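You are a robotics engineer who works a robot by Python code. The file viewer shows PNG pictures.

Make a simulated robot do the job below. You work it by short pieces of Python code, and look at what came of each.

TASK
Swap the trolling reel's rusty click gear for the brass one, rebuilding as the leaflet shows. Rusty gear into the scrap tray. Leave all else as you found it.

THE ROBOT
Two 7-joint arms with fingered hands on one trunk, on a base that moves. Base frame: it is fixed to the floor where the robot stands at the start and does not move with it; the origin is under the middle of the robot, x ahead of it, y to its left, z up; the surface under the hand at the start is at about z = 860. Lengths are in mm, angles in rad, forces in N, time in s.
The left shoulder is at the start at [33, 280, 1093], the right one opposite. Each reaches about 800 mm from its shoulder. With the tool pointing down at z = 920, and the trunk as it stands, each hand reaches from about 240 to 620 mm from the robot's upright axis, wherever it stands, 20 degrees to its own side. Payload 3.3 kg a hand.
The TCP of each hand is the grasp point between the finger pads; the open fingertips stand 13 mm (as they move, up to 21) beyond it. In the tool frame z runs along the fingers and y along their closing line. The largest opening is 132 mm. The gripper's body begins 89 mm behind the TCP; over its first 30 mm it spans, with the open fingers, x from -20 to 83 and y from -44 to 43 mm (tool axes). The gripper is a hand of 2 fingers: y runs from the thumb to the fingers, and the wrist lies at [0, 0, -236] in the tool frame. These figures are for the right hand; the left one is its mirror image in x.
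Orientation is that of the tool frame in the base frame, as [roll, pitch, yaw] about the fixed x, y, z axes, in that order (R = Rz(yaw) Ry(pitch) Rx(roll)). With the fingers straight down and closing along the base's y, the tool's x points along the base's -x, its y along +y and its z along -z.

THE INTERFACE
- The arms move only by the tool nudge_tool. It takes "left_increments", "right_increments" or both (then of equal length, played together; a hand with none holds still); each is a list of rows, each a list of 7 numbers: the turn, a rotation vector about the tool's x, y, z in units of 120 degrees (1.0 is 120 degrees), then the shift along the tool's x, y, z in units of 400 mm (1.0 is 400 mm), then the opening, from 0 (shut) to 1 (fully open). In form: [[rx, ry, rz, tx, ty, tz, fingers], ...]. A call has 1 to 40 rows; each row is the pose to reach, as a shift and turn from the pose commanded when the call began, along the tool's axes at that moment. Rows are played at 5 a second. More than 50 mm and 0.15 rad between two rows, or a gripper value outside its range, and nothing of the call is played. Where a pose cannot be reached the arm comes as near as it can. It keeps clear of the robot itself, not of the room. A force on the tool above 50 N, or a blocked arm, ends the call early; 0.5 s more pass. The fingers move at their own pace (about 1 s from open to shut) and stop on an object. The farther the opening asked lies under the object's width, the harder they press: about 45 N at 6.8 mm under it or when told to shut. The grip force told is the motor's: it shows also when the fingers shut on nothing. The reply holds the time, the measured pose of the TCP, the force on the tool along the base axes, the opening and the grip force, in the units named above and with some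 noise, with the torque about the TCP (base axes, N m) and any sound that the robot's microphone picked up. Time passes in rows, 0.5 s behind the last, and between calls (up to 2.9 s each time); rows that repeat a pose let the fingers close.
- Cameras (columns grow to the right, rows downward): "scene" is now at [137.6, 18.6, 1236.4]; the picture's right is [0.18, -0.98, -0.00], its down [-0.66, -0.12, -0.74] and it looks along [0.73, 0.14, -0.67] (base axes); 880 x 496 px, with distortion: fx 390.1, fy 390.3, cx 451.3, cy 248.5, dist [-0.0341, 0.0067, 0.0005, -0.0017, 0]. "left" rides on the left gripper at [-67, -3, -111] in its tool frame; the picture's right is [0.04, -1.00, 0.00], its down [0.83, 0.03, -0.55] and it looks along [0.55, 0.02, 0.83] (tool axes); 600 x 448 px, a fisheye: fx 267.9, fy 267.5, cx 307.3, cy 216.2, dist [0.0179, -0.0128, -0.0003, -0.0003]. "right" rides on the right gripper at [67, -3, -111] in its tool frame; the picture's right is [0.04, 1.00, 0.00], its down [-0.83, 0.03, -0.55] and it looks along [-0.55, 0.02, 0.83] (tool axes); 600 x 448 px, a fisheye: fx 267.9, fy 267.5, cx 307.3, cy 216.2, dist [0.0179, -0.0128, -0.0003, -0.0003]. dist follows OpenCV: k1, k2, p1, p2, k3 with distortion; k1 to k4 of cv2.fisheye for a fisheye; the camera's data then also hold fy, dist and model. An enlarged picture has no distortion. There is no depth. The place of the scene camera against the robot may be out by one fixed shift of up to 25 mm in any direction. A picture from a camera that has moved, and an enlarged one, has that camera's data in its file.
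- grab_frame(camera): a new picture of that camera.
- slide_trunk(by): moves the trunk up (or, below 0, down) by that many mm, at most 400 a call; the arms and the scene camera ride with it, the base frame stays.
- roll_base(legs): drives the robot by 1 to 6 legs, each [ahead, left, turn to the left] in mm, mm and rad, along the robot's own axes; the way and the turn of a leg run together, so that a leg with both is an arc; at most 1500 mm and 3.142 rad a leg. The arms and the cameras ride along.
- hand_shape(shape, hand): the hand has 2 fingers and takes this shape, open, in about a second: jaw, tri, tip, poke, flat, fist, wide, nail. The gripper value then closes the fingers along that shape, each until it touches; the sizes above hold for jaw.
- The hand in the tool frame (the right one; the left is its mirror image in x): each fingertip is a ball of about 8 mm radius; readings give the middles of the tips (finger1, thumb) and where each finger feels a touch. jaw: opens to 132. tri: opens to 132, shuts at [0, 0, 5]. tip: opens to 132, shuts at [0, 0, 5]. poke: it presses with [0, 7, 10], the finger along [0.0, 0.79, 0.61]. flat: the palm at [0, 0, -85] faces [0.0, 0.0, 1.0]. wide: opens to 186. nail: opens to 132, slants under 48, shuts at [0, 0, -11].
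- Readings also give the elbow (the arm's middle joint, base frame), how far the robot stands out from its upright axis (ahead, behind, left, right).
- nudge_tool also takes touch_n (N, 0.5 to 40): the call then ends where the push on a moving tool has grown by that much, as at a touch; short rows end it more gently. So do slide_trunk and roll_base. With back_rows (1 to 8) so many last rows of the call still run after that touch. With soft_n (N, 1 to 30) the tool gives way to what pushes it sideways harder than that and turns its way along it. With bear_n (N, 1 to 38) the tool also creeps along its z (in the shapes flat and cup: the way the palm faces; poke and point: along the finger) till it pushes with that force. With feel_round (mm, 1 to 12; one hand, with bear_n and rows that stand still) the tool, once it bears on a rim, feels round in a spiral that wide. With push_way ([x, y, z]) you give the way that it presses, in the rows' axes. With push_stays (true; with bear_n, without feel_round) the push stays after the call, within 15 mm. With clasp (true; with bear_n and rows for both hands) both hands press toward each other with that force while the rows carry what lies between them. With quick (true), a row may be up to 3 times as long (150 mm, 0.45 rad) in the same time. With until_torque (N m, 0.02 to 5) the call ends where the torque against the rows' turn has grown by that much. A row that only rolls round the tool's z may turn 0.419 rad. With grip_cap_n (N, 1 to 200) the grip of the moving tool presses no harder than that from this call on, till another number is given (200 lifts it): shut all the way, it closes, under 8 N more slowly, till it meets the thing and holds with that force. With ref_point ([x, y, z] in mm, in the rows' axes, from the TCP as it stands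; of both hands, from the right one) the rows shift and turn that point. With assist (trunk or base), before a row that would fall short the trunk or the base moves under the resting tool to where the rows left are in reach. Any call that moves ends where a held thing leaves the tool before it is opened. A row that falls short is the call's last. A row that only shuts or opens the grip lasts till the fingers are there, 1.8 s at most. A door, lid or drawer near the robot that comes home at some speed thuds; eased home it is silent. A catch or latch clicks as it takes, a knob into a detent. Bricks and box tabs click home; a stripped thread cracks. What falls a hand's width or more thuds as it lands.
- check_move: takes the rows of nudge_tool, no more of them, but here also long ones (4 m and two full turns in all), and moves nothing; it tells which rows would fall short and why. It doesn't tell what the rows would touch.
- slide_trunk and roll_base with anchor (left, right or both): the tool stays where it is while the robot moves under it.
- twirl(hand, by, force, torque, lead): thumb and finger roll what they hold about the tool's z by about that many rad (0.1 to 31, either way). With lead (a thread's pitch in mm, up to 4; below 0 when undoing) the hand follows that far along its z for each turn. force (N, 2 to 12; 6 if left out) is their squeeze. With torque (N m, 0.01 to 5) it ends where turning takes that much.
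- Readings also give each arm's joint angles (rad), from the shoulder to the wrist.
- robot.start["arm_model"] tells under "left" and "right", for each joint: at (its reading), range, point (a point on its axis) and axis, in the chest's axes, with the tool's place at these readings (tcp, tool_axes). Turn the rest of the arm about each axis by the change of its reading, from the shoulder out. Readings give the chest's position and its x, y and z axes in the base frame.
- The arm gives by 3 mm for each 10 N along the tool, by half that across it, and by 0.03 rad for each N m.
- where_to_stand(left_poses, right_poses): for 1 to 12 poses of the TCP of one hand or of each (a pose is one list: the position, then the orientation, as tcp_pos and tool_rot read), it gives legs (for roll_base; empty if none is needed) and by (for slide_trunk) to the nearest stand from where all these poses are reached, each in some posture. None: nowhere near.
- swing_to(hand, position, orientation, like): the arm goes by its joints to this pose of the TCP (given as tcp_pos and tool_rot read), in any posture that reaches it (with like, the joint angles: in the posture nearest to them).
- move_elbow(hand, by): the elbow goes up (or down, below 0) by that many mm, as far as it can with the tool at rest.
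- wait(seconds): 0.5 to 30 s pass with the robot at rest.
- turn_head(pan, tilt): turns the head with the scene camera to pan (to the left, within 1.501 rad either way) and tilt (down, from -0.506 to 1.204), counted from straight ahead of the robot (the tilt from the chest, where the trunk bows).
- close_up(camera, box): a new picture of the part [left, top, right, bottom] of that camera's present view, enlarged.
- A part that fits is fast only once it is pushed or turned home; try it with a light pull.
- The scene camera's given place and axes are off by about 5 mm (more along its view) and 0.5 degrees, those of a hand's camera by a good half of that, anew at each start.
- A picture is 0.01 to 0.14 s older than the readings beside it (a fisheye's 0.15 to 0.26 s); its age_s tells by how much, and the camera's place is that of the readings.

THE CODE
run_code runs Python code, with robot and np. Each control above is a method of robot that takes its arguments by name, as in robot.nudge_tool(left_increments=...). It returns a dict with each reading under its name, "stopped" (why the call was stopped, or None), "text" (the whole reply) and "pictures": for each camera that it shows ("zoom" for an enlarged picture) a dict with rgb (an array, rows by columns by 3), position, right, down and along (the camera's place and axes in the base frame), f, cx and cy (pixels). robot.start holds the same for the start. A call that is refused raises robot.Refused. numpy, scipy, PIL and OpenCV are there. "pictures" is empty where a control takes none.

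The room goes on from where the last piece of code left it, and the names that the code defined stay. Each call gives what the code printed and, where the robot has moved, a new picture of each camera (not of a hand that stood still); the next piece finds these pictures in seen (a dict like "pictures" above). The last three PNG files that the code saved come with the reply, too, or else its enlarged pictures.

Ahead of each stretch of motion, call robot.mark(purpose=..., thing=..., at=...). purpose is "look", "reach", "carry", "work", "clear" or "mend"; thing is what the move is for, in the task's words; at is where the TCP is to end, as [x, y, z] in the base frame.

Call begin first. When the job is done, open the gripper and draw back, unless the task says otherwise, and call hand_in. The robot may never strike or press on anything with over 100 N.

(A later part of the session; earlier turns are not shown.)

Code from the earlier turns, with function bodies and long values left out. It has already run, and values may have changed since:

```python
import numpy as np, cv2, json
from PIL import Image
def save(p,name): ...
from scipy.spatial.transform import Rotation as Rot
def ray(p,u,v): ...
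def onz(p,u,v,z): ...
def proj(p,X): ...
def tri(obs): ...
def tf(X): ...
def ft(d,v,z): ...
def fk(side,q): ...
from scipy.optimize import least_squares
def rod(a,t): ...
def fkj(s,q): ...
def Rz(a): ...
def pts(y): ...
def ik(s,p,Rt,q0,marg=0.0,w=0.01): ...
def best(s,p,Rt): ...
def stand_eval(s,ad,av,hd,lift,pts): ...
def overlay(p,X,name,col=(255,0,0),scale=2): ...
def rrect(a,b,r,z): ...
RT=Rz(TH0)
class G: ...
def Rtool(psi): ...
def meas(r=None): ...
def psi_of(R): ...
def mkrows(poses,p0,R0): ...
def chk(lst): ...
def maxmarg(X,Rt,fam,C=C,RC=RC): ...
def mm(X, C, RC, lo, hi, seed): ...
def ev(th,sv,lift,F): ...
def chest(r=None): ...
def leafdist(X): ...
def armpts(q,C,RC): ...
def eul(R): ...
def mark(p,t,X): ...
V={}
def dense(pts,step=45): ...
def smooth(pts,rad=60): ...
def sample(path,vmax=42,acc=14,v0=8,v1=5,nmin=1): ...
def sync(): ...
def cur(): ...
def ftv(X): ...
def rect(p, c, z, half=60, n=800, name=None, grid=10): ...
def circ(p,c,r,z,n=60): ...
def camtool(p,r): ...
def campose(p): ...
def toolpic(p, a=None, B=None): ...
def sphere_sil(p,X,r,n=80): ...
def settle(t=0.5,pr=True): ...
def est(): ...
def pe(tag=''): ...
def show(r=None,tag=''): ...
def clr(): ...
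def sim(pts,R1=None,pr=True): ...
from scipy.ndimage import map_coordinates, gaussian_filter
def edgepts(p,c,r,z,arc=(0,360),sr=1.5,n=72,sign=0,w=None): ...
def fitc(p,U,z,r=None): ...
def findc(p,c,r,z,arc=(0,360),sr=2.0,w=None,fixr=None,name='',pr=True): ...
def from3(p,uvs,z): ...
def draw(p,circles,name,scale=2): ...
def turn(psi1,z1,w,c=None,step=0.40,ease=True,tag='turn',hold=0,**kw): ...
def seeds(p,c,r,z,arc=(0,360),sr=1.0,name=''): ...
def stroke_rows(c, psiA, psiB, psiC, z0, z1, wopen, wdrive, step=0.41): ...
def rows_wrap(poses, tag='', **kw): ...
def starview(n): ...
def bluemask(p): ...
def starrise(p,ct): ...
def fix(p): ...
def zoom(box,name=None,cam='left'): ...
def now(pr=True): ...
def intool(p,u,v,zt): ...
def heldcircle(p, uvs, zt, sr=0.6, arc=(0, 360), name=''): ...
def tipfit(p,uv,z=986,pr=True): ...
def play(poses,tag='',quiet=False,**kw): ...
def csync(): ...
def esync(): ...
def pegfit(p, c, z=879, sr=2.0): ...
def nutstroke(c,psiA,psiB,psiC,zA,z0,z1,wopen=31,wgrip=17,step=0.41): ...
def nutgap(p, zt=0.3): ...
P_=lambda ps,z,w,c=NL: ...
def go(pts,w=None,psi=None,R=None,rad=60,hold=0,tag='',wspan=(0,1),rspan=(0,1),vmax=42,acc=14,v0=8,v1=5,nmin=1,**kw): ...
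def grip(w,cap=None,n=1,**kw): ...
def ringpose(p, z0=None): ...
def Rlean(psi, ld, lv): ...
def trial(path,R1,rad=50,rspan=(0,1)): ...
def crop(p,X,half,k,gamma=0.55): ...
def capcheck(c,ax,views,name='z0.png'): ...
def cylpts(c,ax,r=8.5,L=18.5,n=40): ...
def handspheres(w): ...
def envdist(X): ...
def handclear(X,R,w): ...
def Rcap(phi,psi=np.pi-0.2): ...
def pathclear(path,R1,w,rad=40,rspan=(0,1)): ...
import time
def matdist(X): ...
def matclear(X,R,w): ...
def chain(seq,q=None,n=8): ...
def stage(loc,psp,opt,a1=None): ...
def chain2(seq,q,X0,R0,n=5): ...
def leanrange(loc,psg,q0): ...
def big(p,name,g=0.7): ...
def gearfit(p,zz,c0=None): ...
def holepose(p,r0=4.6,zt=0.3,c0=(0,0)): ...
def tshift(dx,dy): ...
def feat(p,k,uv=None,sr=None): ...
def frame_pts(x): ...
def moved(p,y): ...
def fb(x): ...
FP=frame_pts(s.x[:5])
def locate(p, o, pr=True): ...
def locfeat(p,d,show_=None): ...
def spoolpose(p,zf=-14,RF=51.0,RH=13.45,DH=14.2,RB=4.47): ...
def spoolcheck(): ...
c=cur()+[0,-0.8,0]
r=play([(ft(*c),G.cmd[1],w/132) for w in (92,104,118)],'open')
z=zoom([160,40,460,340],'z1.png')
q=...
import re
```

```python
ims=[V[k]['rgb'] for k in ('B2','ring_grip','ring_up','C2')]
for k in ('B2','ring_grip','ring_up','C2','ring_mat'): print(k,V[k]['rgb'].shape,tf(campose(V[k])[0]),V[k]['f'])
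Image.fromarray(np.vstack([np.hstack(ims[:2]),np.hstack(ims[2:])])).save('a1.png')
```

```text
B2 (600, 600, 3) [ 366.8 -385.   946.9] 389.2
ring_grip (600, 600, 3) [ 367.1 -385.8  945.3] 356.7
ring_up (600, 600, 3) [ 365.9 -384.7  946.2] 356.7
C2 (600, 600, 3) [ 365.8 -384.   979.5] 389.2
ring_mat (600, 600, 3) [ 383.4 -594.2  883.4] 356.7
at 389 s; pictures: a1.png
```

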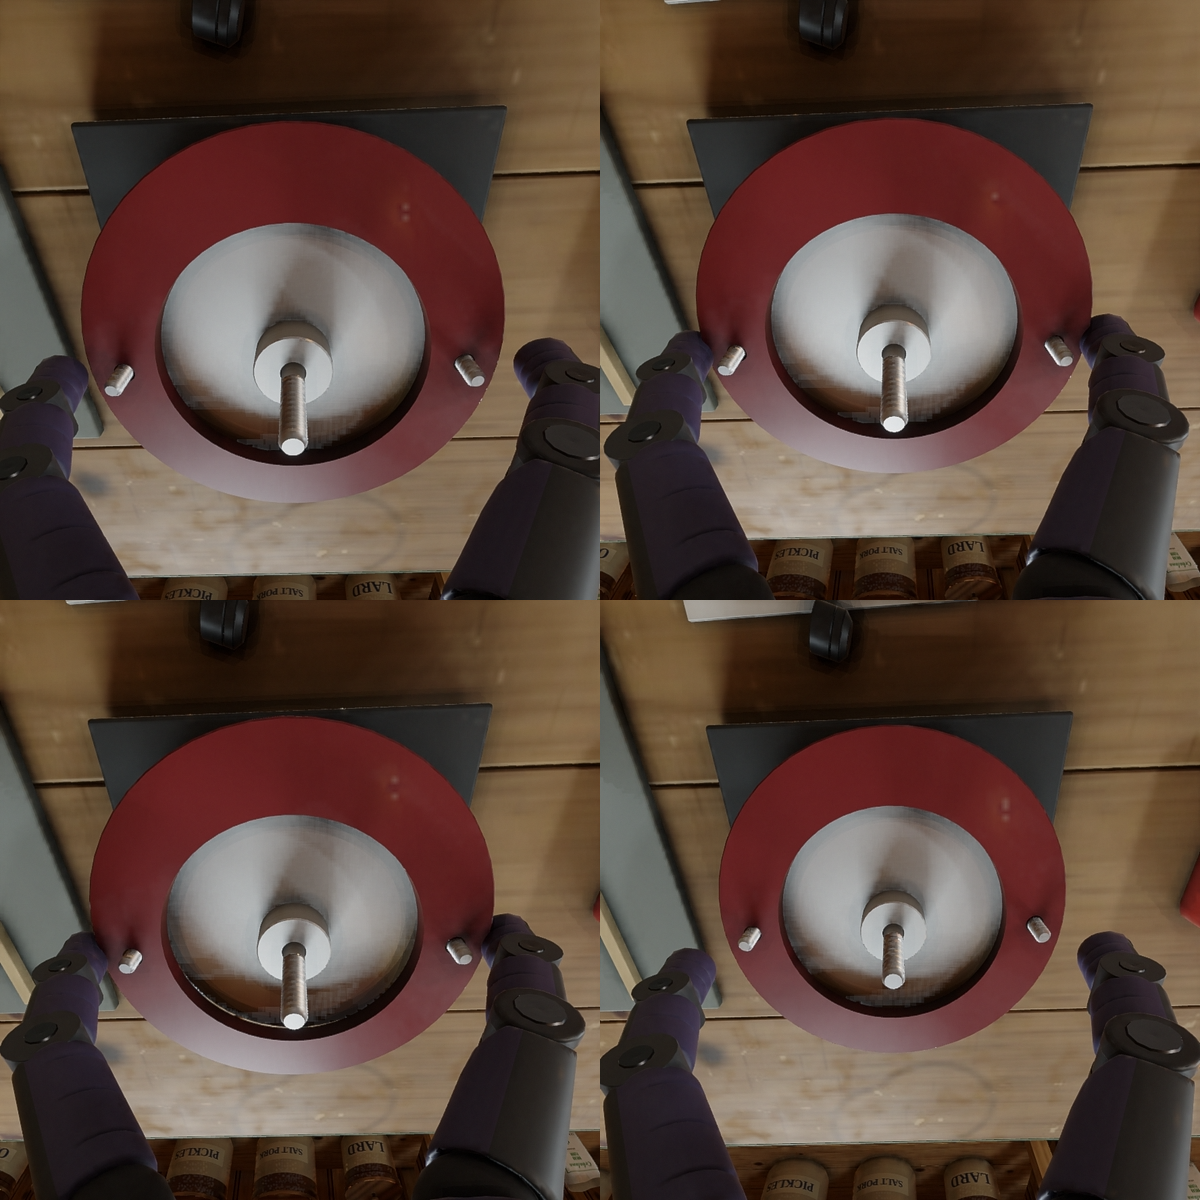

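```python
RQ={}
for k,d in (('B2',{'S':(293,446),'A':(113,391),'B':(478,381)}),('ring_grip',{'S':(294,424),'A':(124,368),'B':(465,360)}),('C2',{'S':(293,381),'A':(144,346),'B':(443,337)})):
    T,R,q=locfeat(V[k],d); RQ[k]=q
    for zz in (943,944.3,945.6):
        c_,r_,U=findc(q,(366.5,-385.4),71.5,zz,sr=2.0,pr=False); ci,ri,U=findc(q,(366.5,-385.4),47.5,zz,sr=1.5,arc=(100,260),pr=False); print('  ',k,zz,c_.round(2),round(r_,2),'inner',ci.round(2),round(ri,2))
big(V['ring_mat'],'a1.png',0.8)
```

```text
{'S': [292.6, 446.7], 'A': [111.5, 390.7], 'B': [477.3, 380.7]}
   located tcp [366.45, -385.26, 948.28] shift [-0.382, -0.214, 1.401, -0.0, -0.0, 0.0] res [ 0.1 -0.4 -0.3  0.4  0.1  0.2]
   B2 943 [ 367.7 -385.6] 72.08 inner [ 365.5 -385.5] 46.08
   B2 944.3 [ 366.9 -385.6] 71.29 inner [ 364.9 -385.5] 45.63
   B2 945.6 [ 366.1 -385.5] 70.51 inner [ 365.5 -385.6] 46.39
   {'S': [293.5, 423.9], 'A': [124.2, 369.9], 'B': [465.6, 361.0]}
   located tcp [366.41, -385.41, 945.58] shift [-0.715, 0.348, 0.286, -0.0, -0.0, 0.001] res [ 0.  -0.4 -0.1  0.6  0.1 -0.1]
   ring_grip 943 [ 367.8 -385.3] 72.26 inner [ 365.5 -385.2] 46.13
   ring_grip 944.3 [ 367.  -385.3] 71.44 inner [ 364.7 -385.2] 45.59
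   ring_grip 945.6 [ 366.2 -385.2] 70.64 inner [ 364.3 -385.2] 45.41
   {'S': [292.8, 381.1], 'A': [144.4, 345.9], 'B': [442.8, 337.8]}
   located tcp [365.38, -385.18, 981.63] shift [-0.446, -1.208, 2.098, -0.0, -0.0, 0.001] res [-0.3 -0.  -0.2  0.5  0.4 -0.4]
   C2 943 [ 366.9 -385.7] 71.92 inner [ 365.3 -385.6] 46.49
   C2 944.3 [ 366.3 -385.7] 71.31 inner [ 364.8 -385.6] 46.1
   C2 945.6 [ 365.8 -385.7] 70.7 inner [ 364.2 -385.6] 45.74
at 389 s; pictures: a1.png
```

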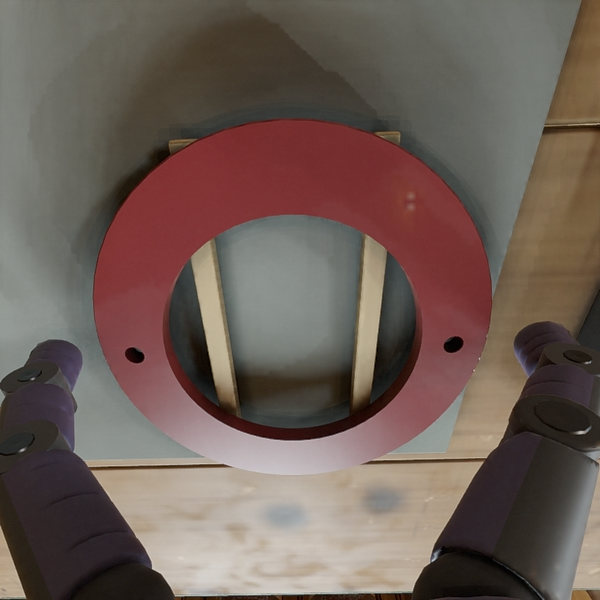

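```python
def edgeline(p,a,b,nrm,z,sr=3.0,n=14):
    im=gaussian_filter(p['rgb'].astype(float),(0.7,0.7,0)); a=np.array(a,float); b=np.array(b,float); nrm=np.array(nrm,float); s=np.linspace(-sr,sr,61); out=[]
    for t in np.linspace(0,1,n):
        c=a+(b-a)*t; X=np.c_[c+s[:,None]*nrm,np.full(61,z)]; uv=proj(p,ftv(X))
        v=map_coordinates(im[...,0]-im[...,2],[uv[:,1],uv[:,0]],order=1,mode='nearest'); g=np.gradient(v); i=g[3:-3].argmax()+3
        w=np.clip(g[max(0,i-6):i+7]-0.5*g[i],0,None); out.append((s[max(0,i-6):i+7]*w).sum()/w.sum())
    return np.median(out),np.std(out)
def corners(p,pr=False):
    o={}
    for k,v0,sg in (('K1',-470,-1),('K2',-301,1)):
        dn,e1=edgeline(p,(293,v0-sg*4),(293,v0-sg*24),(-1,0),880); ds,e2=edgeline(p,(297,v0),(315,v0),(0,sg),880)
        X=(293-dn,v0+sg*ds,880); o[k]=proj(p,ft(*X))[0]
        if pr: print('    ',k,np.round(X,2).tolist(),round(e1,2),round(e2,2))
    return o
for k,q in RQ.items(): print(k); corners(q,True)
def tipsearch(p,rng=4.0):
    im=gaussian_filter(p['rgb'].astype(float).mean(2),0.7); t=np.linspace(0,2*np.pi,24,endpoint=False); best=[]
    g=np.arange(-rng,rng+.01,0.4); cs=np.array([(366.5+a,-385.4+b) for a in g for b in g]); sc=0; vals=[]
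    for rr in (2.3,3.4):
        X=np.stack([cs[:,0,None]+rr*np.cos(t),cs[:,1,None]+rr*np.sin(t),np.full((len(cs),24),986.)],-1); uv=proj(p,ftv(X.reshape(-1,3)))
        vals.append(map_coordinates(im,[uv[:,1],uv[:,0]],order=1,mode='nearest').reshape(len(cs),24))
    sc=np.abs(vals[0]-vals[1]).mean(1)-1.0*vals[0].std(1); c=cs[sc.argmax()]
    c,r,U=findc(p,c,2.87,986,sr=0.5,pr=False); return proj(p,ft(c[0],c[1],986))[0],r,sc.max()
for k in ('B2','ring_grip','ring_up','C2'): print(k,tipsearch(V[k]))
```

```text
B2
     K1 [292.6, -469.7, 880.0] 0.12 0.04
     K2 [292.35, -301.61, 880.0] 0.09 0.03
ring_grip
     K1 [292.61, -469.81, 880.0] 0.1 0.03
     K2 [292.26, -301.5, 880.0] 0.15 0.06
C2
     K1 [292.17, -469.73, 880.0] 0.11 0.06
     K2 [291.81, -301.34, 880.0] 0.06 0.09
B2 (array([292.6, 446.7]), np.float64(2.8965988727065475), np.float64(135.4240051653529))
ring_grip (array([293.5, 423.9]), np.float64(2.9669054059934825), np.float64(138.56257089358812))
ring_up (array([293.5, 421.3]), np.float64(2.9838179423826747), np.float64(132.2128613445306))
C2 (array([292.8, 381.1]), np.float64(2.9103546529208923), np.float64(98.24595830441152))
at 389 s; pictures: none, as the robot has not moved
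```

```python
FP['K1']=np.array([292.4,-469.75,880]); FP['K2']=np.array([292.15,-301.5,880])
mark('reach','red ring',(384,-594,881))
c=cur()
r=go([(c[0],c[1]-0.5,1016),(378,-560,1008),(383,-594,960),(383,-594,915)],psi=np.pi,w=132,rad=[22,50,30],rspan=(0.35,0.85),wspan=(0.3,0.8),v0=4,acc=10)
r=robot.hand_shape(shape='wide',hand='left'); G.st=r; G.g=1.0; G.W=186; show(); now()
z=zoom([150,30,470,350],'z1.png'); V['rg1']=z
def holefind(p,c,z,rng=4):
    im=gaussian_filter(p['rgb'][...,0].astype(float),0.7); t=np.linspace(0,2*np.pi,20,endpoint=False); g=np.arange(-rng,rng+.01,0.5); cs=np.array([(c[0]+a,c[1]+b) for a in g for b in g]); vals=[]
    for rr in (2.6,4.4):
        X=np.stack([cs[:,0,None]+rr*np.cos(t),cs[:,1,None]+rr*np.sin(t),np.full((len(cs),20),z)],-1); uv=proj(p,ftv(X.reshape(-1,3)))
        vals.append(map_coordinates(im,[uv[:,1],uv[:,0]],order=1,mode='nearest').reshape(len(cs),20))
    sc=np.median(vals[1]-vals[0],axis=1)-0.5*vals[1].std(1); c=cs[sc.argmax()]
    c,r,U=findc(p,c,3.5,z,sr=0.8,w=(1,0,0),pr=False); return c,r
for zz in (883,884.5,886):
    c_,r_,U=findc(z,(384,-594),71.2,zz,sr=4,pr=False); a,ra=holefind(z,c_+[0,-59.3],zz); b,rb=holefind(z,c_+[0,59.3],zz)
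    print(zz,c_.round(2),round(r_,2),'holes',a.round(2),b.round(2),round(ra,2),round(rb,2),'mid',((a+b)/2).round(2),'half',round(np.linalg.norm(a-b)/2,2),'yaw %.4f'%np.arctan2(-(b-a)[0],(b-a)[1]))
```

```text
t392.1 tcp [ 385.7 -593.3  914.4] psi -3.133 lean 0.003 0.002 F [-0.1 -0.2  0.6] M [0.0, -0.02, 0.04] w 130.8 gf 0.0
 t393.0 tcp [ 385.7 -593.1  914.4] psi -3.133 lean 0.003 0.002 F [-0.2  0.5 -0.5] M [-0.01, -0.01, -0.01] w 185.2 gf 0.0
   cam-tcp [ 385.3 -594.3  913.8] psi -3.1311 lean 0.0059 0.0036 cmd [ 383. -594.  915.]
883 [ 385.7 -594.7] 72.15 holes [ 386.2 -655.1] [ 385. -534.] 3.54 3.49 mid [ 385.6 -594.6] half 60.55 yaw 0.0096
884.5 [ 384.9 -594.6] 71.4 holes [ 385.5 -654.5] [ 384.3 -534.6] 3.5 3.46 mid [ 384.9 -594.6] half 59.92 yaw 0.0097
886 [ 384.2 -594.6] 70.65 holes [ 384.7 -653.8] [ 383.6 -535.3] 3.46 3.42 mid [ 384.1 -594.5] half 59.29 yaw 0.0096
at 393 s; pictures: scene, left, z1.png
```

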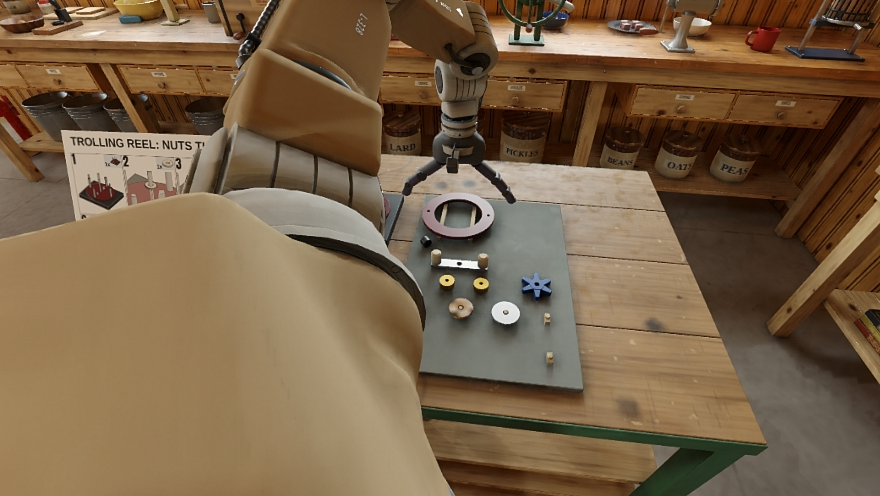

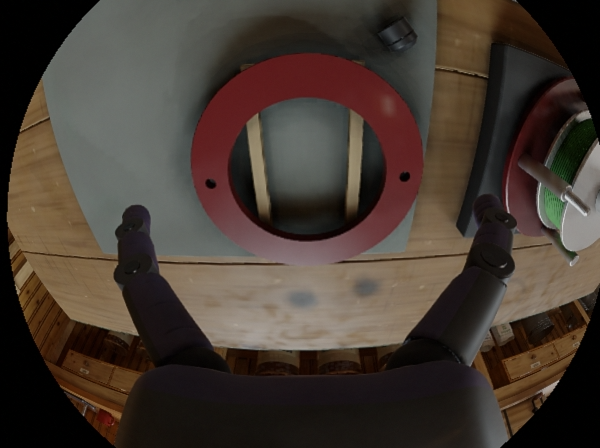

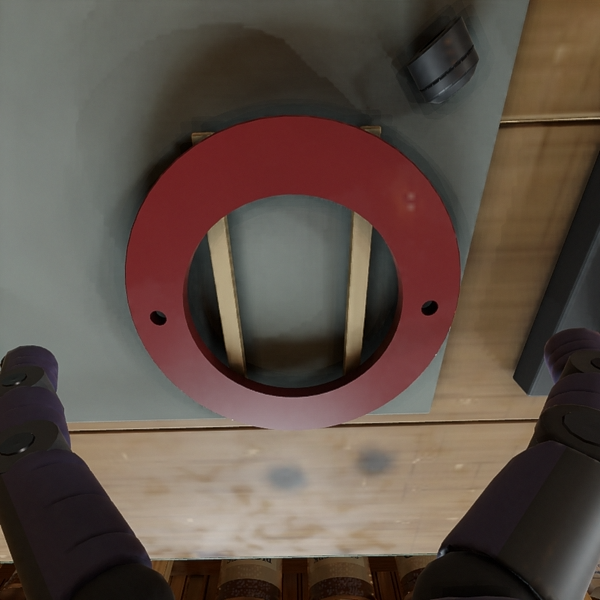

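```python
c=cur()+[-0.9,-0.3,-32.4]
r=go([(c[0],c[1],c[2]+14),c],w=152,rad=8,vmax=5,acc=2,v0=4,v1=2,wspan=(0,0.7),touch_n=2.5)
settle(); z=zoom([150,30,470,350],'z1.png'); V['rg2']=z
def ringtool(p,zt0=-4,pr=True):
    t,R=campose(p); zw=t[2]-zt0; q=toolpic(p); o=q['position']
    c,r,U=findc(p,tf(t)[:2],70.9,zw,sr=3.5,pr=False); yv=(RT.T@R[:,1])[:2]
    a,ra=holefind(p,c+59.5*r/70.9*yv,zw,3); b,rb=holefind(p,c-59.5*r/70.9*yv,zw,3)
    rays=np.array([ray(q,u,v)[1] for u,v in U]); hr=np.array([ray(q,*proj(p,ft(h[0],h[1],zw))[0])[1] for h in (a,b)])
    def f(x):
        n=np.array([x[3],0,1.]); n/=np.linalg.norm(n); c=x[:3]
        X=o+rays*(((c-o)@n)/(rays@n))[:,None]; return np.linalg.norm(X-c,axis=1)-70.9
    s=least_squares(f,[0,0,zt0,0],loss='soft_l1',f_scale=0.1); x=s.x; n=np.array([x[3],0,1.]); H=o+hr*(((x[:3]-o)@n)/(hr@n))[:,None]
    if pr: print('   ring',x.round(3).tolist(),'holes',H.round(2).tolist(),'half %.2f'%(np.linalg.norm(H[0]-H[1])/2),'r',round(ra,2),round(rb,2),'res %.2f'%np.median(abs(s.fun)))
    return x,H
t0=time.time(); ringtool(z); print(time.time()-t0); ringtool(V['ring_mat'],-1)
```

```text
t395.2 tcp [ 384.7 -595.2  882.7] psi -3.133 lean 0.003 0.002 F [-0.5  1.2  0.2] M [-0.02, -0.03, 0.04] w 150.0 gf 0.0
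   > stopped in row 7 (left hand): the force on the tool changed by as much as was asked; the commanded pose now lies on the row's line, as far along as the tool got
 t395.7 tcp [ 386.  -596.   882.3] psi -3.133 lean 0.003 0.002 F [0.  0.1 0.2] M [-0.02, 0.0, 0.0] w 150.1 gf 0.1
   cam-tcp [ 386.8 -595.   880.8] psi -3.1343 lean 0.0042 0.0044 cmd [ 384.7 -595.2  882.7]
   ring [-0.139, -0.742, -3.485, -0.013] holes [[-0.22, 58.69, -3.49], [-0.41, -60.16, -3.49]] half 59.42 r 3.47 3.44 res 0.12
0.4024519920349121
   ring [0.451, 0.539, -0.585, -0.009] holes [[0.43, 60.03, -0.58], [0.39, -58.93, -0.59]] half 59.48 r 3.44 3.43 res 0.12
at 396 s; pictures: scene, left, z1.png
```

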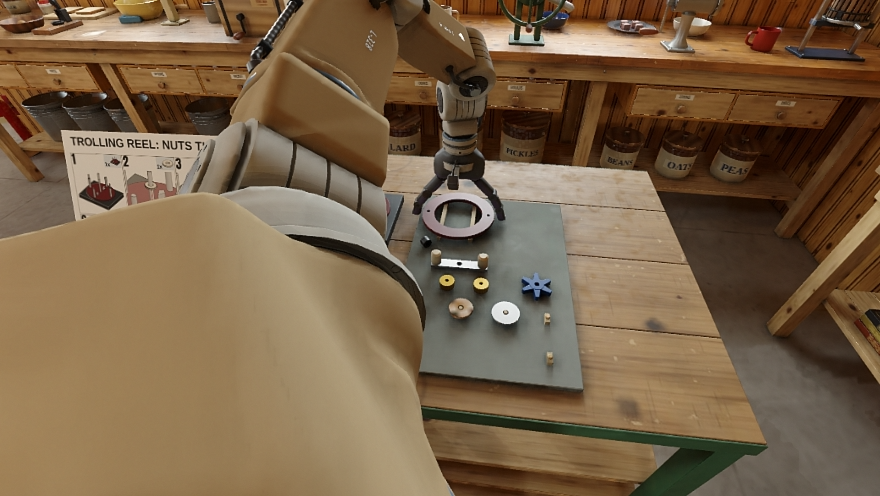

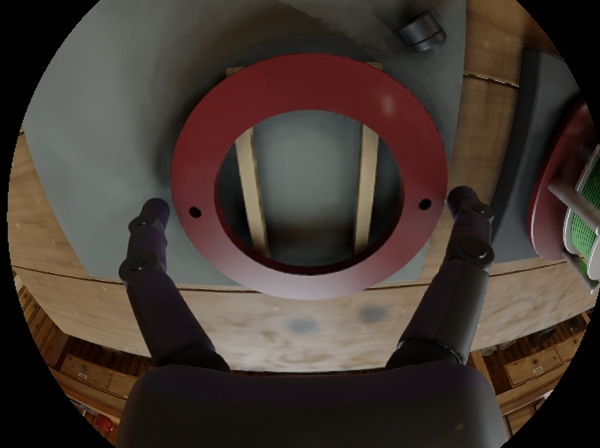

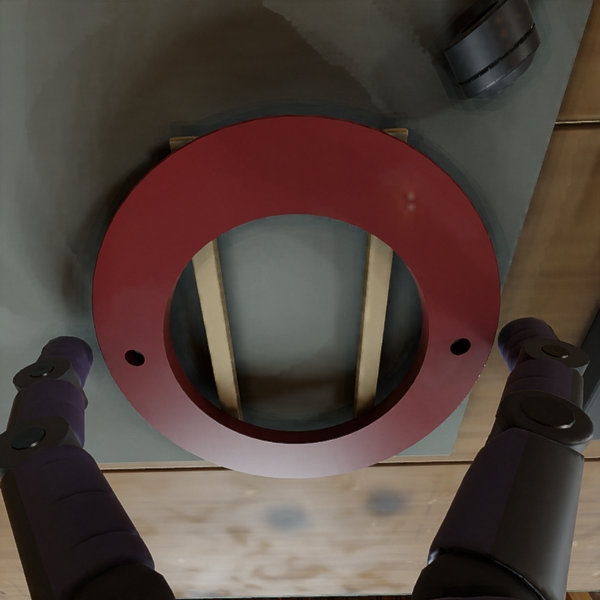

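```python
def ringcheck(name):
    z=zoom([150,30,470,350],name); V['rg_'+name]=z; x,H=ringtool(z,-2)
    o=corners(z,True); uv,r_,sc=tipsearch(z); print('   tip',uv,round(r_,2),round(sc))
    if sc>25 and 2.5<r_<3.2: o['S']=uv
    T,R,q=locate(z,o); Hw=T+(H+[0,0,7])@(RT.T@R).T+np.array([0,0,0])
    n=np.array([x[3],0,1.]); Hw=T+(H+7*n)@(RT.T@R).T
    mid=Hw.mean(0); d=Hw[1]-Hw[0]; yaw=np.arctan2(-d[0],d[1]); err=np.array([366.5,-385.4])-mid[:2]
    print('   hole bottoms',Hw.round(2).tolist(),'err',err.round(2),'yaw %.4f'%yaw); return err,0.002-yaw,mid[2],x
c=cur()+[0,0.6,0]
r=play([(ft(*c),G.cmd[1],130/186)]*3,'grip',grip_cap_n=10)
mark('carry','red ring',(366.5,-385.4,945))
r=go([(c[0],c[1],950),(378,-540,1010),(368.8,-385.6,1012),(368.8,-385.6,966)],psi=np.pi-0.006,rad=[30,30,26],vmax=40,acc=12,v0=4,v1=4)
ok=not r['stopped'] and r['left_gripper_width']>137
if ok:
    for it in range(2):
        settle(pr=False); err,dy,zb,x=ringcheck('z%d.png'%it)
        if np.linalg.norm(err)>7 or abs(dy)>0.06 or not(958<zb<972): ok=False; print('doubtful'); break
        R1=Rz(dy)@G.cmd[1]; c=cur()+[err[0],err[1],0]
        if it==0 and np.linalg.norm(err)>1.2:
            r=play([(ft(*(c-[0,0,(zb-959.5)*0.5])),R1,G.g),(ft(*(c-[0,0,zb-959.5])),R1,G.g)],'corr'); continue
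        dzs=np.r_[0.3,np.arange(1.5,zb-955.5,1.3)]; dzs=np.r_[dzs,np.arange(dzs[-1]+3,zb-937.5+2.5,3.0)]
        r=play([(ft(*(c-[0,0,d])),R1,G.g) for d in dzs],'down',touch_n=3); break
settle(); z=zoom([150,30,470,350],'z2.png')
```

```text
grip t397.0 tcp [ 386.5 -594.1  882.7] psi -3.133 lean 0.004 0.002 F [-0.2 -0.4  1.1] M [0.04, 0.0, 0.0] w 140.0 gf 10.3
   > left_touch: [[0.2, 71.5, -2.1], [0.3, -72.8, -2.1]]
 t398.1 tcp [ 385.7 -592.   916.6] psi -3.133 lean 0.003 0.002 F [ 0.1 -0.4  0.6] M [0.0, -0.02, -0.02] w 130.0 gf 0.1
   > stopped in row 4 (left hand): the held thing left the tool; the commanded pose is now the measured one
 t398.6 tcp [ 385.5 -592.2  916.4] psi -3.133 lean 0.003 0.002 F [ 0.1 -0.6  0.1] M [0.02, 0.01, 0.01] w 130.7 gf 0.0
   cam-tcp [ 386.2 -593.7  916.5] psi -3.1331 lean 0.0045 0.0043 cmd [ 385.7 -592.   916.6]
at 399 s; pictures: scene, left, z2.png
```

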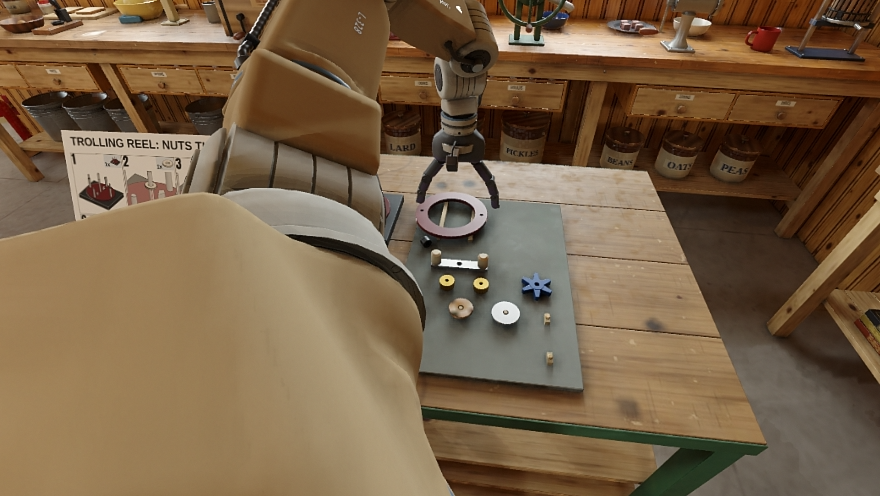

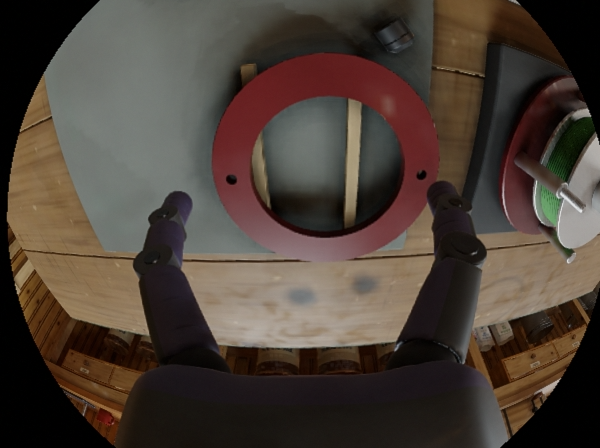

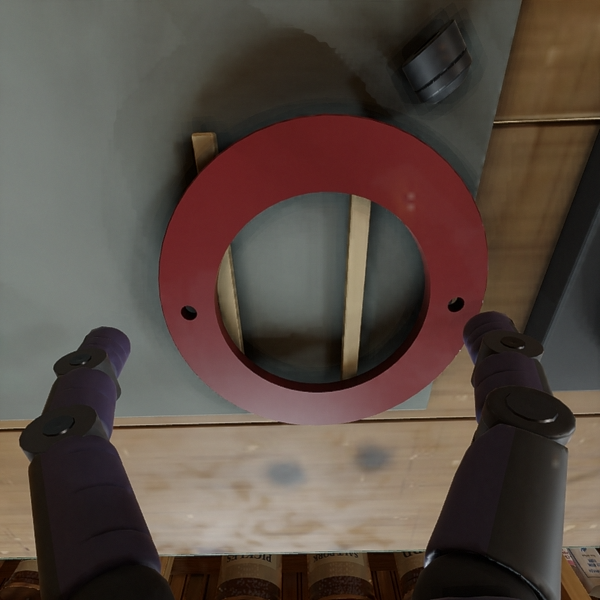

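```python
for l in G.log[-3:]:
    t=l[2]; g=lambda k:(re.search(k+r': (.*)',t) or [0,''])[1]
    print(l[0],l[1].round(1),g('clock'),'w',g('left_gripper_width'),'gf',g('left_finger_force'),'F',g('left_wrist_force'),'touch',g('left_touch'),'tips',g('left_fingertips'))
print(G.log[-1][2][-600:])
p=V['ring_grip_full']; print(p['rgb'].shape)
Image.fromarray(np.clip((p['rgb']/255.)**0.5*290,0,255).astype(np.uint8)).resize((1200,896),Image.BICUBIC).save('a1.png')
zs=zoom([395,140,515,250],'a2.png',cam='scene')
c_,r_,U=findc(z,(384,-582),70.9,885.5,sr=4); a,ra=holefind(z,c_+[0,-59.5],885.5); b,rb=holefind(z,c_+[0,59.5],885.5); print(a,b,np.arctan2(-(b-a)[0],(b-a)[1]))
```

```text
[ 382.1 -594.3  882.6] 395.2 w 150.0 gf 0.0 F [-0.2, 1.3, 0.2] touch  tips [[0.3, 85.5, -0.7], [-0.8, -85.4, -0.3]]
grip [ 384.7 -594.6  882.7] 397.0 w 140.0 gf 10.3 F [-0.5, -0.7, 1.8] touch [[0.2, 71.5, -2.1], [0.3, -72.8, -2.1]] tips [[-0.2, 77.1, 2.8], [-0.1, -78.7, 2.4]]
 [ 368.8 -385.6  966. ] 398.1 w 130.0 gf 0.1 F [0.0, -0.4, 0.6] touch  tips [[0.4, 72.2, 5.4], [0.1, -74.6, 5.3]]
 73.8, 4.5], [0.5, -74.0, 5.0]]
right_joint angles: [2.684, 0.119, -2.215, 1.403, -1.471, 1.124, 0.96]
right_elbow: [-260.9, -381.8, 1477.2]
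left joints allow a turn about the tool's z of: [5.236, -2.094]
trunk travel left (down, up): [-508.0, 253.0]
robot x, y, heading: [-9.6, -157.0, -1.38]
stands out: [416.0, 296.0, 717.0, 359.0]
chest position: [-2.2, -163.5, 1225.4]
chest axes: [[0.1931, -0.9809, -0.0212], [0.9812, 0.1932, -0.0027], [0.0067, -0.0203, 0.9998]]
head pan, tilt: [1.25, 0.75]
stopped in row 4 (left hand): the held thing left the tool; the commanded pose is now the measured one
(448, 600, 3)
   circle  z 885.5 c [384.92, -581.26] r 70.44 res 0.17 n 67
[ 385.  -640.3] [ 385. -522.] 0.00036384670815011247
at 399 s; pictures: a1.png, a2.png
```

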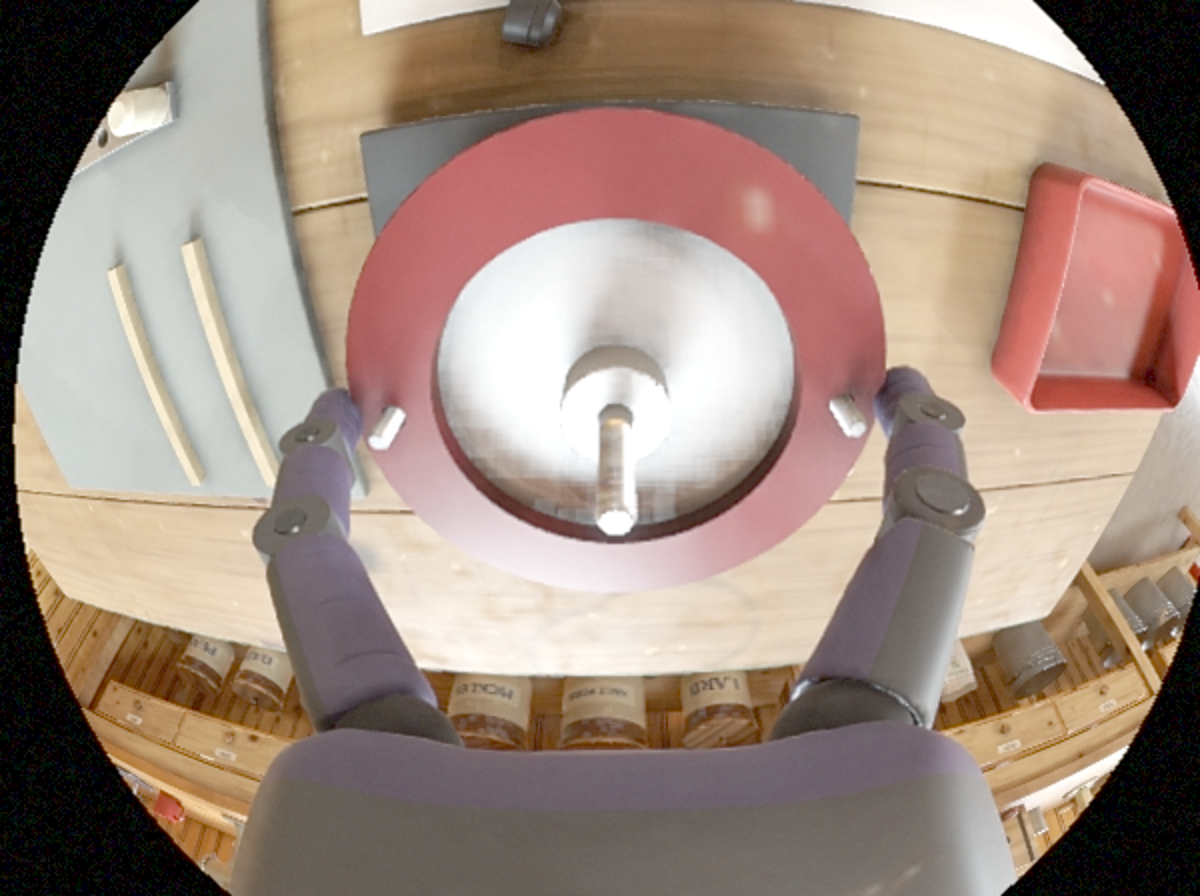

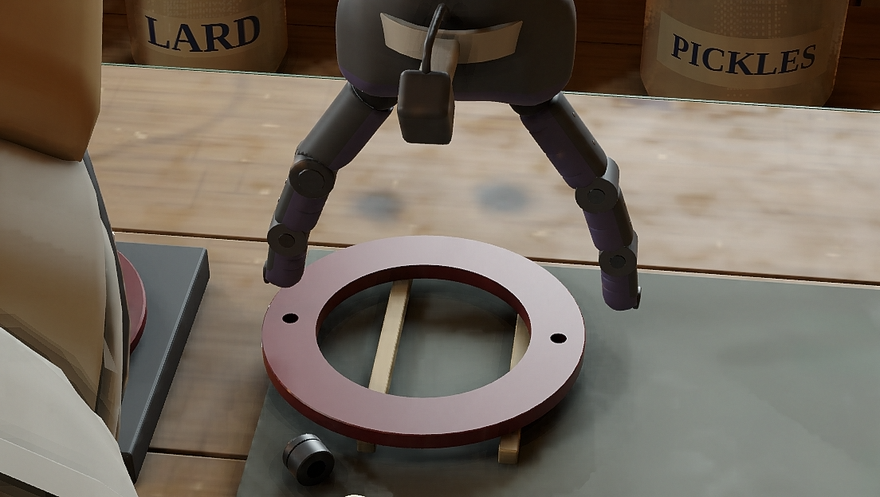

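```python
def leanR(R,ld,lv): return RT@Rot.from_rotvec([lv,-ld,0]).as_matrix()@RT.T@R
def spindleclear(X,R,w):
    S=handspheres(w); P=np.array(X)+S[:,:3]@(RT.T@R).T; q=np.c_[np.linalg.norm(P[:,:2]-[366.5,-385.4],axis=1)-4,P[:,2]-986]
    return round(float((np.linalg.norm(np.maximum(q,0),axis=1)+np.minimum(q.max(1),0)-S[:,3]).min()),1)
for nm,off,ps,lean in (('-V',(0,-59.3),np.pi,(0,0.1)),('+V',(0,59.3),np.pi,(0,-0.1)),('-V',(0,-59.3),0,(0,0.1)),('+V',(0,59.3),0,(0,-0.1)),('-D',(-59.3,0),np.pi/2,(0.1,0))):
    for ph in (0,-0.2,-0.35,0.25):
        R0=Rcap(ph,ps); R1=leanR(R0,*lean); z0=RT.T@R0[:,2]; z1=RT.T@R1[:,2]
        Xm=np.array([385+off[0],-581.2+off[1],881])-5*z0; Xr=np.array([366.5+off[0],-385.4+off[1],941])-5*z1
        o,q=chain2([(Xm+[0,0,35],Rtool((ps+np.pi)/2)),(Xm,R0),(Xm+[0,0,135],R1),(Xr+[0,0,75],R1),(Xr,R1)],np.array(G.st['left_joint angles']),cur(),G.cmd[1])
        print(nm,round(ps,2),ph,o[1:],'spindle',spindleclear(Xr,R1,22),spindleclear(Xr,R0,30),'sheet',handclear(Xr+[0,0,75],R1,24)['sheet'])
```

```text
-V 3.14 0 [(177, 0.0, 0.24), (193, 0.0, 0.24), (156, 0.0, 0.3), (156, 0.0, 0.4)] spindle 5.1 -2.3 sheet 63.2
-V 3.14 -0.2 [(178, 4.5, 0.02), (195, 0.0, 0.08), (174, 0.0, 0.17), (170, 0.0, 0.31)] spindle 6.5 0.2 sheet 91.8
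-V 3.14 -0.35 [(175, 40.7, 0.02), (182, 27.8, 0.02), (183, 0.1, 0.2), (151, 0.0, 0.32)] spindle 9.4 4.5 sheet 113.5
-V 3.14 0.25 [(163, 0.0, 0.43), (181, 0.0, 0.32), (125, 0.0, 0.27), (106, 0.0, 0.3)] spindle 7.3 1.5 sheet 31.3
+V 3.14 0 [(136, 0.0, 0.59), (152, 0.0, 0.43), (156, 0.0, 0.41), (151, 0.0, 0.47)] spindle 5.1 -2.3 sheet 63.0
+V 3.14 -0.2 [(138, 0.1, 0.17), (152, 0.0, 0.32), (157, 0.1, 0.43), (115, 0.0, 0.47)] spindle 6.5 0.2 sheet 91.7
+V 3.14 -0.35 [(128, 18.4, 0.02), (129, 4.2, 0.02), (114, 12.7, 0.17), (79, 15.7, 0.17)] spindle 9.4 4.5 sheet 113.4
+V 3.14 0.25 [(115, 0.0, 0.62), (122, 0.0, 0.29), (125, 0.0, 0.19), (106, 0.0, 0.22)] spindle 7.3 1.5 sheet 31.3
-V 0 0 [(197, 0.0, 0.16), (211, 0.1, 0.02), (156, 0.0, 0.04), (156, 0.0, 0.17)] spindle 5.1 -2.3 sheet 125.6
-V 0 -0.2 [(193, 0.0, 0.1), (205, 0.0, 0.02), (132, 0.0, 0.05), (117, 0.0, 0.14)] spindle 6.5 0.2 sheet 94.7
-V 0 -0.35 [(184, 0.0, 0.05), (192, 0.0, 0.02), (111, 0.0, 0.05), (85, 0.0, 0.11)] spindle 9.4 4.5 sheet 71.0
-V 0 0.25 [(176, 16.5, 0.02), (187, 3.4, 0.02), (177, 0.0, 0.2), (167, 0.0, 0.34)] spindle 7.3 1.5 sheet 159.5
+V 0 0 [(144, 0.0, 0.36), (157, 0.0, 0.18), (156, 0.0, 0.21), (143, 0.0, 0.42)] spindle 5.1 -2.3 sheet 125.6
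+V 0 -0.2 [(122, 0.0, 0.3), (129, 0.0, 0.06), (132, 0.0, 0.1), (117, 0.0, 0.3)] spindle 6.5 0.2 sheet 94.7
+V 0 -0.35 [(96, 0.0, 0.28), (100, 0.0, 0.02), (111, 0.0, 0.05), (85, 0.0, 0.22)] spindle 9.4 4.5 sheet 71.0
+V 0 0.25 [(130, 0.1, 0.06), (146, 0.0, 0.21), (158, 0.1, 0.4), (110, 0.0, 0.43)] spindle 7.3 1.5 sheet 159.5
-D 1.57 0 [(151, 0.0, 0.45), (150, 0.0, 0.14), (86, 0.0, 0.08), (78, 0.0, 0.12)] spindle 5.1 -2.3 sheet 36.2
-D 1.57 -0.2 [(165, 0.0, 0.31), (165, 0.0, 0.07), (86, 0.0, 0.08), (78, 0.0, 0.12)] spindle 6.5 0.2 sheet 36.3
-D 1.57 -0.35 [(172, 0.0, 0.19), (175, 0.0, 0.02), (86, 0.0, 0.05), (79, 0.0, 0.13)] spindle 9.4 4.5 sheet 36.7
-D 1.57 0.25 [(110, 0.0, 0.48), (117, 0.0, 0.16), (86, 0.0, 0.1), (79, 0.0, 0.14)] spindle 7.3 1.5 sheet 36.4
at 399 s; pictures: none, as the robot has not moved
```

```python
print('rail',[tf(onz(z,u,v,878.3)).round(1) for u,v in ((349,260),(368,260),(343,360),(359,360))])
RB=Rcap(-0.2,np.pi-0.008); zB=RT.T@RB[:,2]; XB=np.array([385,-522,881])-5*zB; print(XB)
mark('mend','red ring (slipped back on its rails)',XB)
r=robot.hand_shape(shape='jaw',hand='left'); G.st=r; G.g=1.0; G.W=132; csync()
path=[(385.5,-540,916),(XB[0]+1,XB[1],905)]
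trial(path+[tuple(XB)],RB,rad=15); print(handclear(XB,RB,36))
r=go(path,R=RB,w=36,rad=15,vmax=16,acc=6,wspan=(0,0.6),nmin=7); clr(); settle()
z=zoom([60,40,400,380],'z1.png'); V['rb1']=z
```

```text
rail [array([ 366. , -568.9,  878.3]), array([ 366.3, -560.8,  878.3]), array([ 417.5, -569.1,  878.3]), array([ 417.7, -561. ,  878.3])]
[ 386.  -522.   885.9]
every row is in reach
   sim min clearance 138 max err 0.1 min margin 0.16
{'sheet': 144.7, 'foot': 123.0, 'plate': 13.8, 'red': 22.1, 'pillar': 21.3, 'fin': 162.7}
 t401.4 tcp [ 384.5 -521.   905. ] psi -3.133 lean -0.190 0.001 F [-0.1  0.4  0.7] M [-0.0, -0.03, 0.05] w 45.3 gf 2.4
   leaflet clearance upper/fore/wrist/hand [157, 149, 205, 216] elbow [ 214. -514. 1276.] q [-0.85, 1.986, -0.246, 0.937, -0.764, 0.984, 0.977]
 t402.0 tcp [ 384.6 -520.8  904.9] psi -3.133 lean -0.188 0.002 F [-0.4  0.2  0.3] M [0.01, -0.01, -0.02] w 34.9 gf 0.0
   cam-tcp [ 386.1 -521.5  905.2] psi -3.1321 lean -0.1893 0.0043 cmd [ 387. -522.  905.]
at 402 s; pictures: scene, left, z1.png
```

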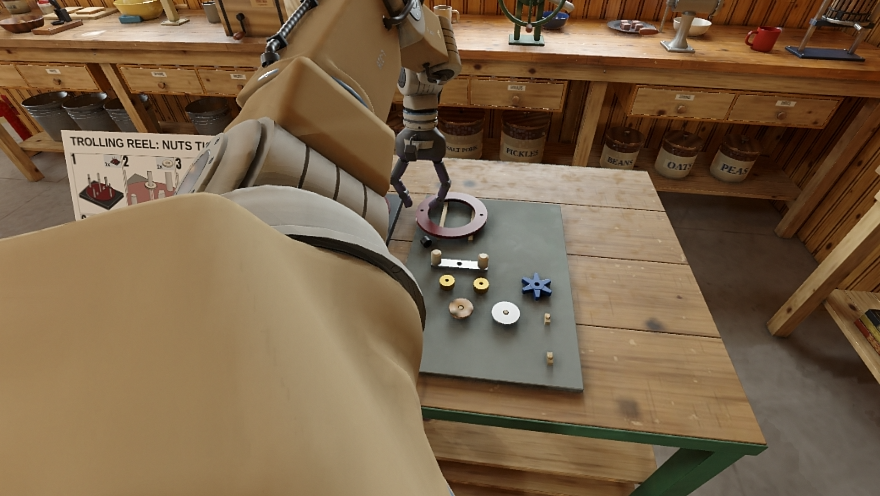

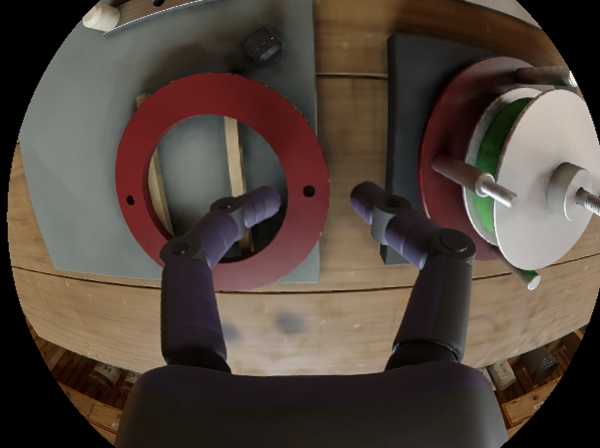

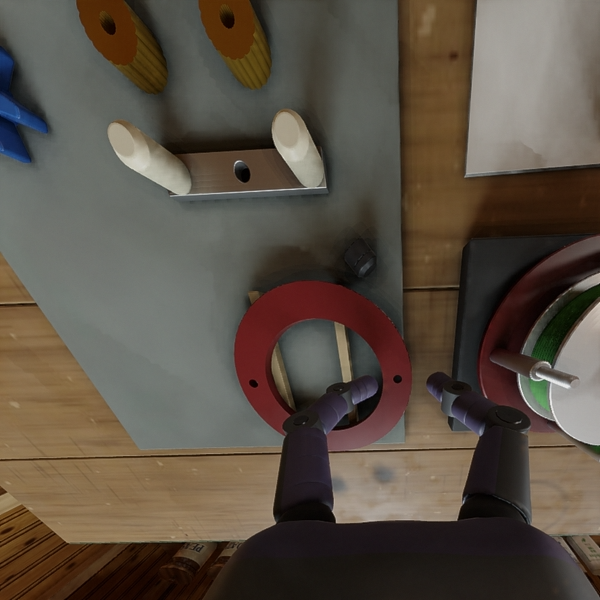

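```python
z=zoom([130,90,345,305],'z1.png'); V['rb1']=z
for zz in (884.5,885.5):
    c_,r_,U=findc(z,(385,-581.3),70.9,zz,sr=3,arc=(80,290)); ci,ri,U=findc(z,(385,-581.3),47.3,zz,sr=1.5,arc=(100,270)); a,ra=holefind(z,(385,-640.5),zz); b,rb=holefind(z,(385,-522),zz); print(zz,a.round(2),b.round(2),np.linalg.norm(a-b)/2,np.arctan2(-(b-a)[0],(b-a)[1]),tf(campose(z)[0]))
print(z['f'])
```

```text
circle  z 884.5 c [385.43, -580.49] r 71.63 res 0.12 n 49
   circle  z 884.5 c [385.56, -580.74] r 47.96 res 0.04 n 67
884.5 [ 385.8 -640.8] [ 385.5 -520.7] 60.027559943762064 0.0022099707118543458 [ 386.1 -521.5  905.2]
   circle  z 885.5 c [385.14, -580.06] r 71.16 res 0.10 n 49
   circle  z 885.5 c [385.25, -580.32] r 47.63 res 0.04 n 67
885.5 [ 385.4 -640. ] [ 385.2 -520.7] 59.61523123920543 0.0022996046773898905 [ 386.1 -521.5  905.2]
592.1
at 402 s; pictures: z1.png
```

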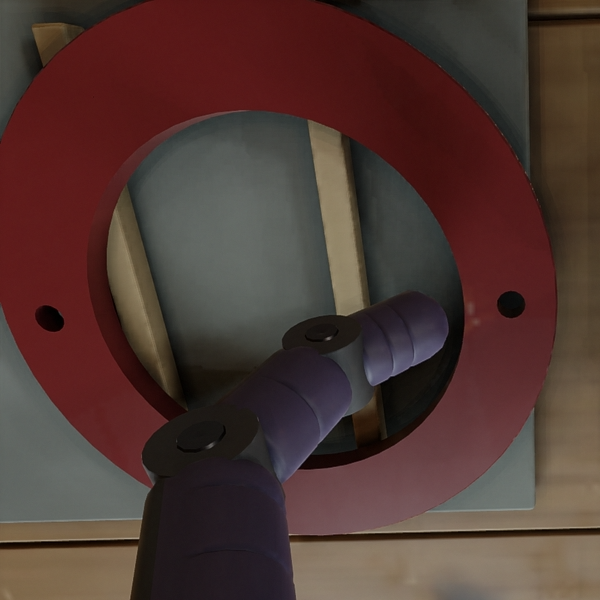

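```python
RB=Rz(-0.007)@G.cmd[1]; c=cur()+[0.0,0.6,-19.0]
r=go([c],R=RB,w=34,vmax=5,acc=2,v0=3,v1=2,touch_n=3)
if not r['stopped']:
    r=play([(ft(*c),RB,w/132) for w in (28,24,14,14,14)],'grip',grip_cap_n=30); settle()
    z=zoom([115,80,345,310],'z1.png'); V['rb2']=z
def bandpose(p,x0=None,pr=True,it=3):
    # held ring: centre of the top face and its normal (down) in the tool frame, from the outer and inner edges; then the holes
    q=toolpic(p); o=q['position']; im=gaussian_filter(p['rgb'].astype(float),(0.8,0.8,0)); red=im[...,0]-0.5*(im[...,1]+im[...,2])
    def fr(x): Rr=Rot.from_rotvec([x[3],x[4],0]).as_matrix(); return x[:3],Rr
    x=np.array(x0,float)
    for sr in (3.5,1.5,0.8)[-it:]:
        c,Rr=fr(x); sets=[]
        for r0,arcs in ((70.9,[(-20,15),(50,235),(305,335)]),(47.45,[(-10,-10),(205,240),(160,205)])):
            t=np.radians(np.concatenate([np.arange(a,b+1,3) for a,b in arcs])); rs=np.linspace(r0-sr,r0+sr,41)
            X=c+np.stack([rs[None]*np.cos(t)[:,None],rs[None]*np.sin(t)[:,None],np.zeros((len(t),41))],-1).reshape(-1,3)@Rr.T
            uv=proj(q,X); pr_=np.stack([map_coordinates(im[...,k],[uv[:,1],uv[:,0]],order=1,mode='nearest').reshape(len(t),41) for k in range(3)],-1)
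            s=np.linalg.norm(np.gradient(pr_,axis=1),axis=2); i=s[:,2:-2].argmax(1)+2; U=uv.reshape(len(t),41,2)[np.arange(len(t)),i]
            ok=(U.min(1)>3)&(U.max(1)<im.shape[0]-4); U=U[ok]; sets.append((np.array([ray(q,u,v)[1] for u,v in U]),r0,U))
        def f(x):
            c,Rr=fr(x); n=Rr[:,2]; return np.concatenate([np.linalg.norm(o+rays*(((c-o)@n)/(rays@n))[:,None]-c,axis=1)-r0 for rays,r0,_ in sets])
        s=least_squares(f,x,loss='cauchy',f_scale=0.15,x_scale=[1,1,1,.01,.01]); x=s.x
    return x,sets,s
x,sets,s_=bandpose(z,[0,59.3,0.7,0,0.2]); print(x.round(3).tolist(),np.median(abs(s_.fun)))
im=z['rgb'].copy()
for _,_,U in sets:
    for u,v in U: cv2.circle(im,(int(u),int(v)),1,(0,255,0),-1)
Image.fromarray(im).save('z1.png')
```

```text
t403.4 tcp [ 385.7 -521.5  885.7] psi -3.137 lean -0.193 0.002 F [ 0.1  0.  -0.1] M [-0.0, 0.04, -0.04] w 35.4 gf 0.0
grip t404.8 tcp [ 385.7 -521.6  885.7] psi -3.137 lean -0.193 0.002 F [-0.2 -0.1  0. ] M [0.0, 0.0, -0.01] w 26.3 gf 30.1
   > left_touch: [[0.1, 10.8, 2.7], [0.0, -13.5, 2.9]]
 t405.3 tcp [ 385.7 -521.6  885.7] psi -3.137 lean -0.193 0.002 F [-0.4  0.4  0.1] M [-0.02, 0.0, 0.02] w 26.3 gf 30.2
   > left_touch: [[-0.1, 11.2, 2.8], [0.6, -12.8, 2.6]]
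   cam-tcp [ 384.9 -520.   885.2] psi -3.1383 lean -0.1900 0.0024 cmd [ 387.  -521.4  886. ]
[-1.098, 58.432, 0.216, 0.002, 0.19] 0.09527797070315103
at 405 s; pictures: scene, left, z1.png
```

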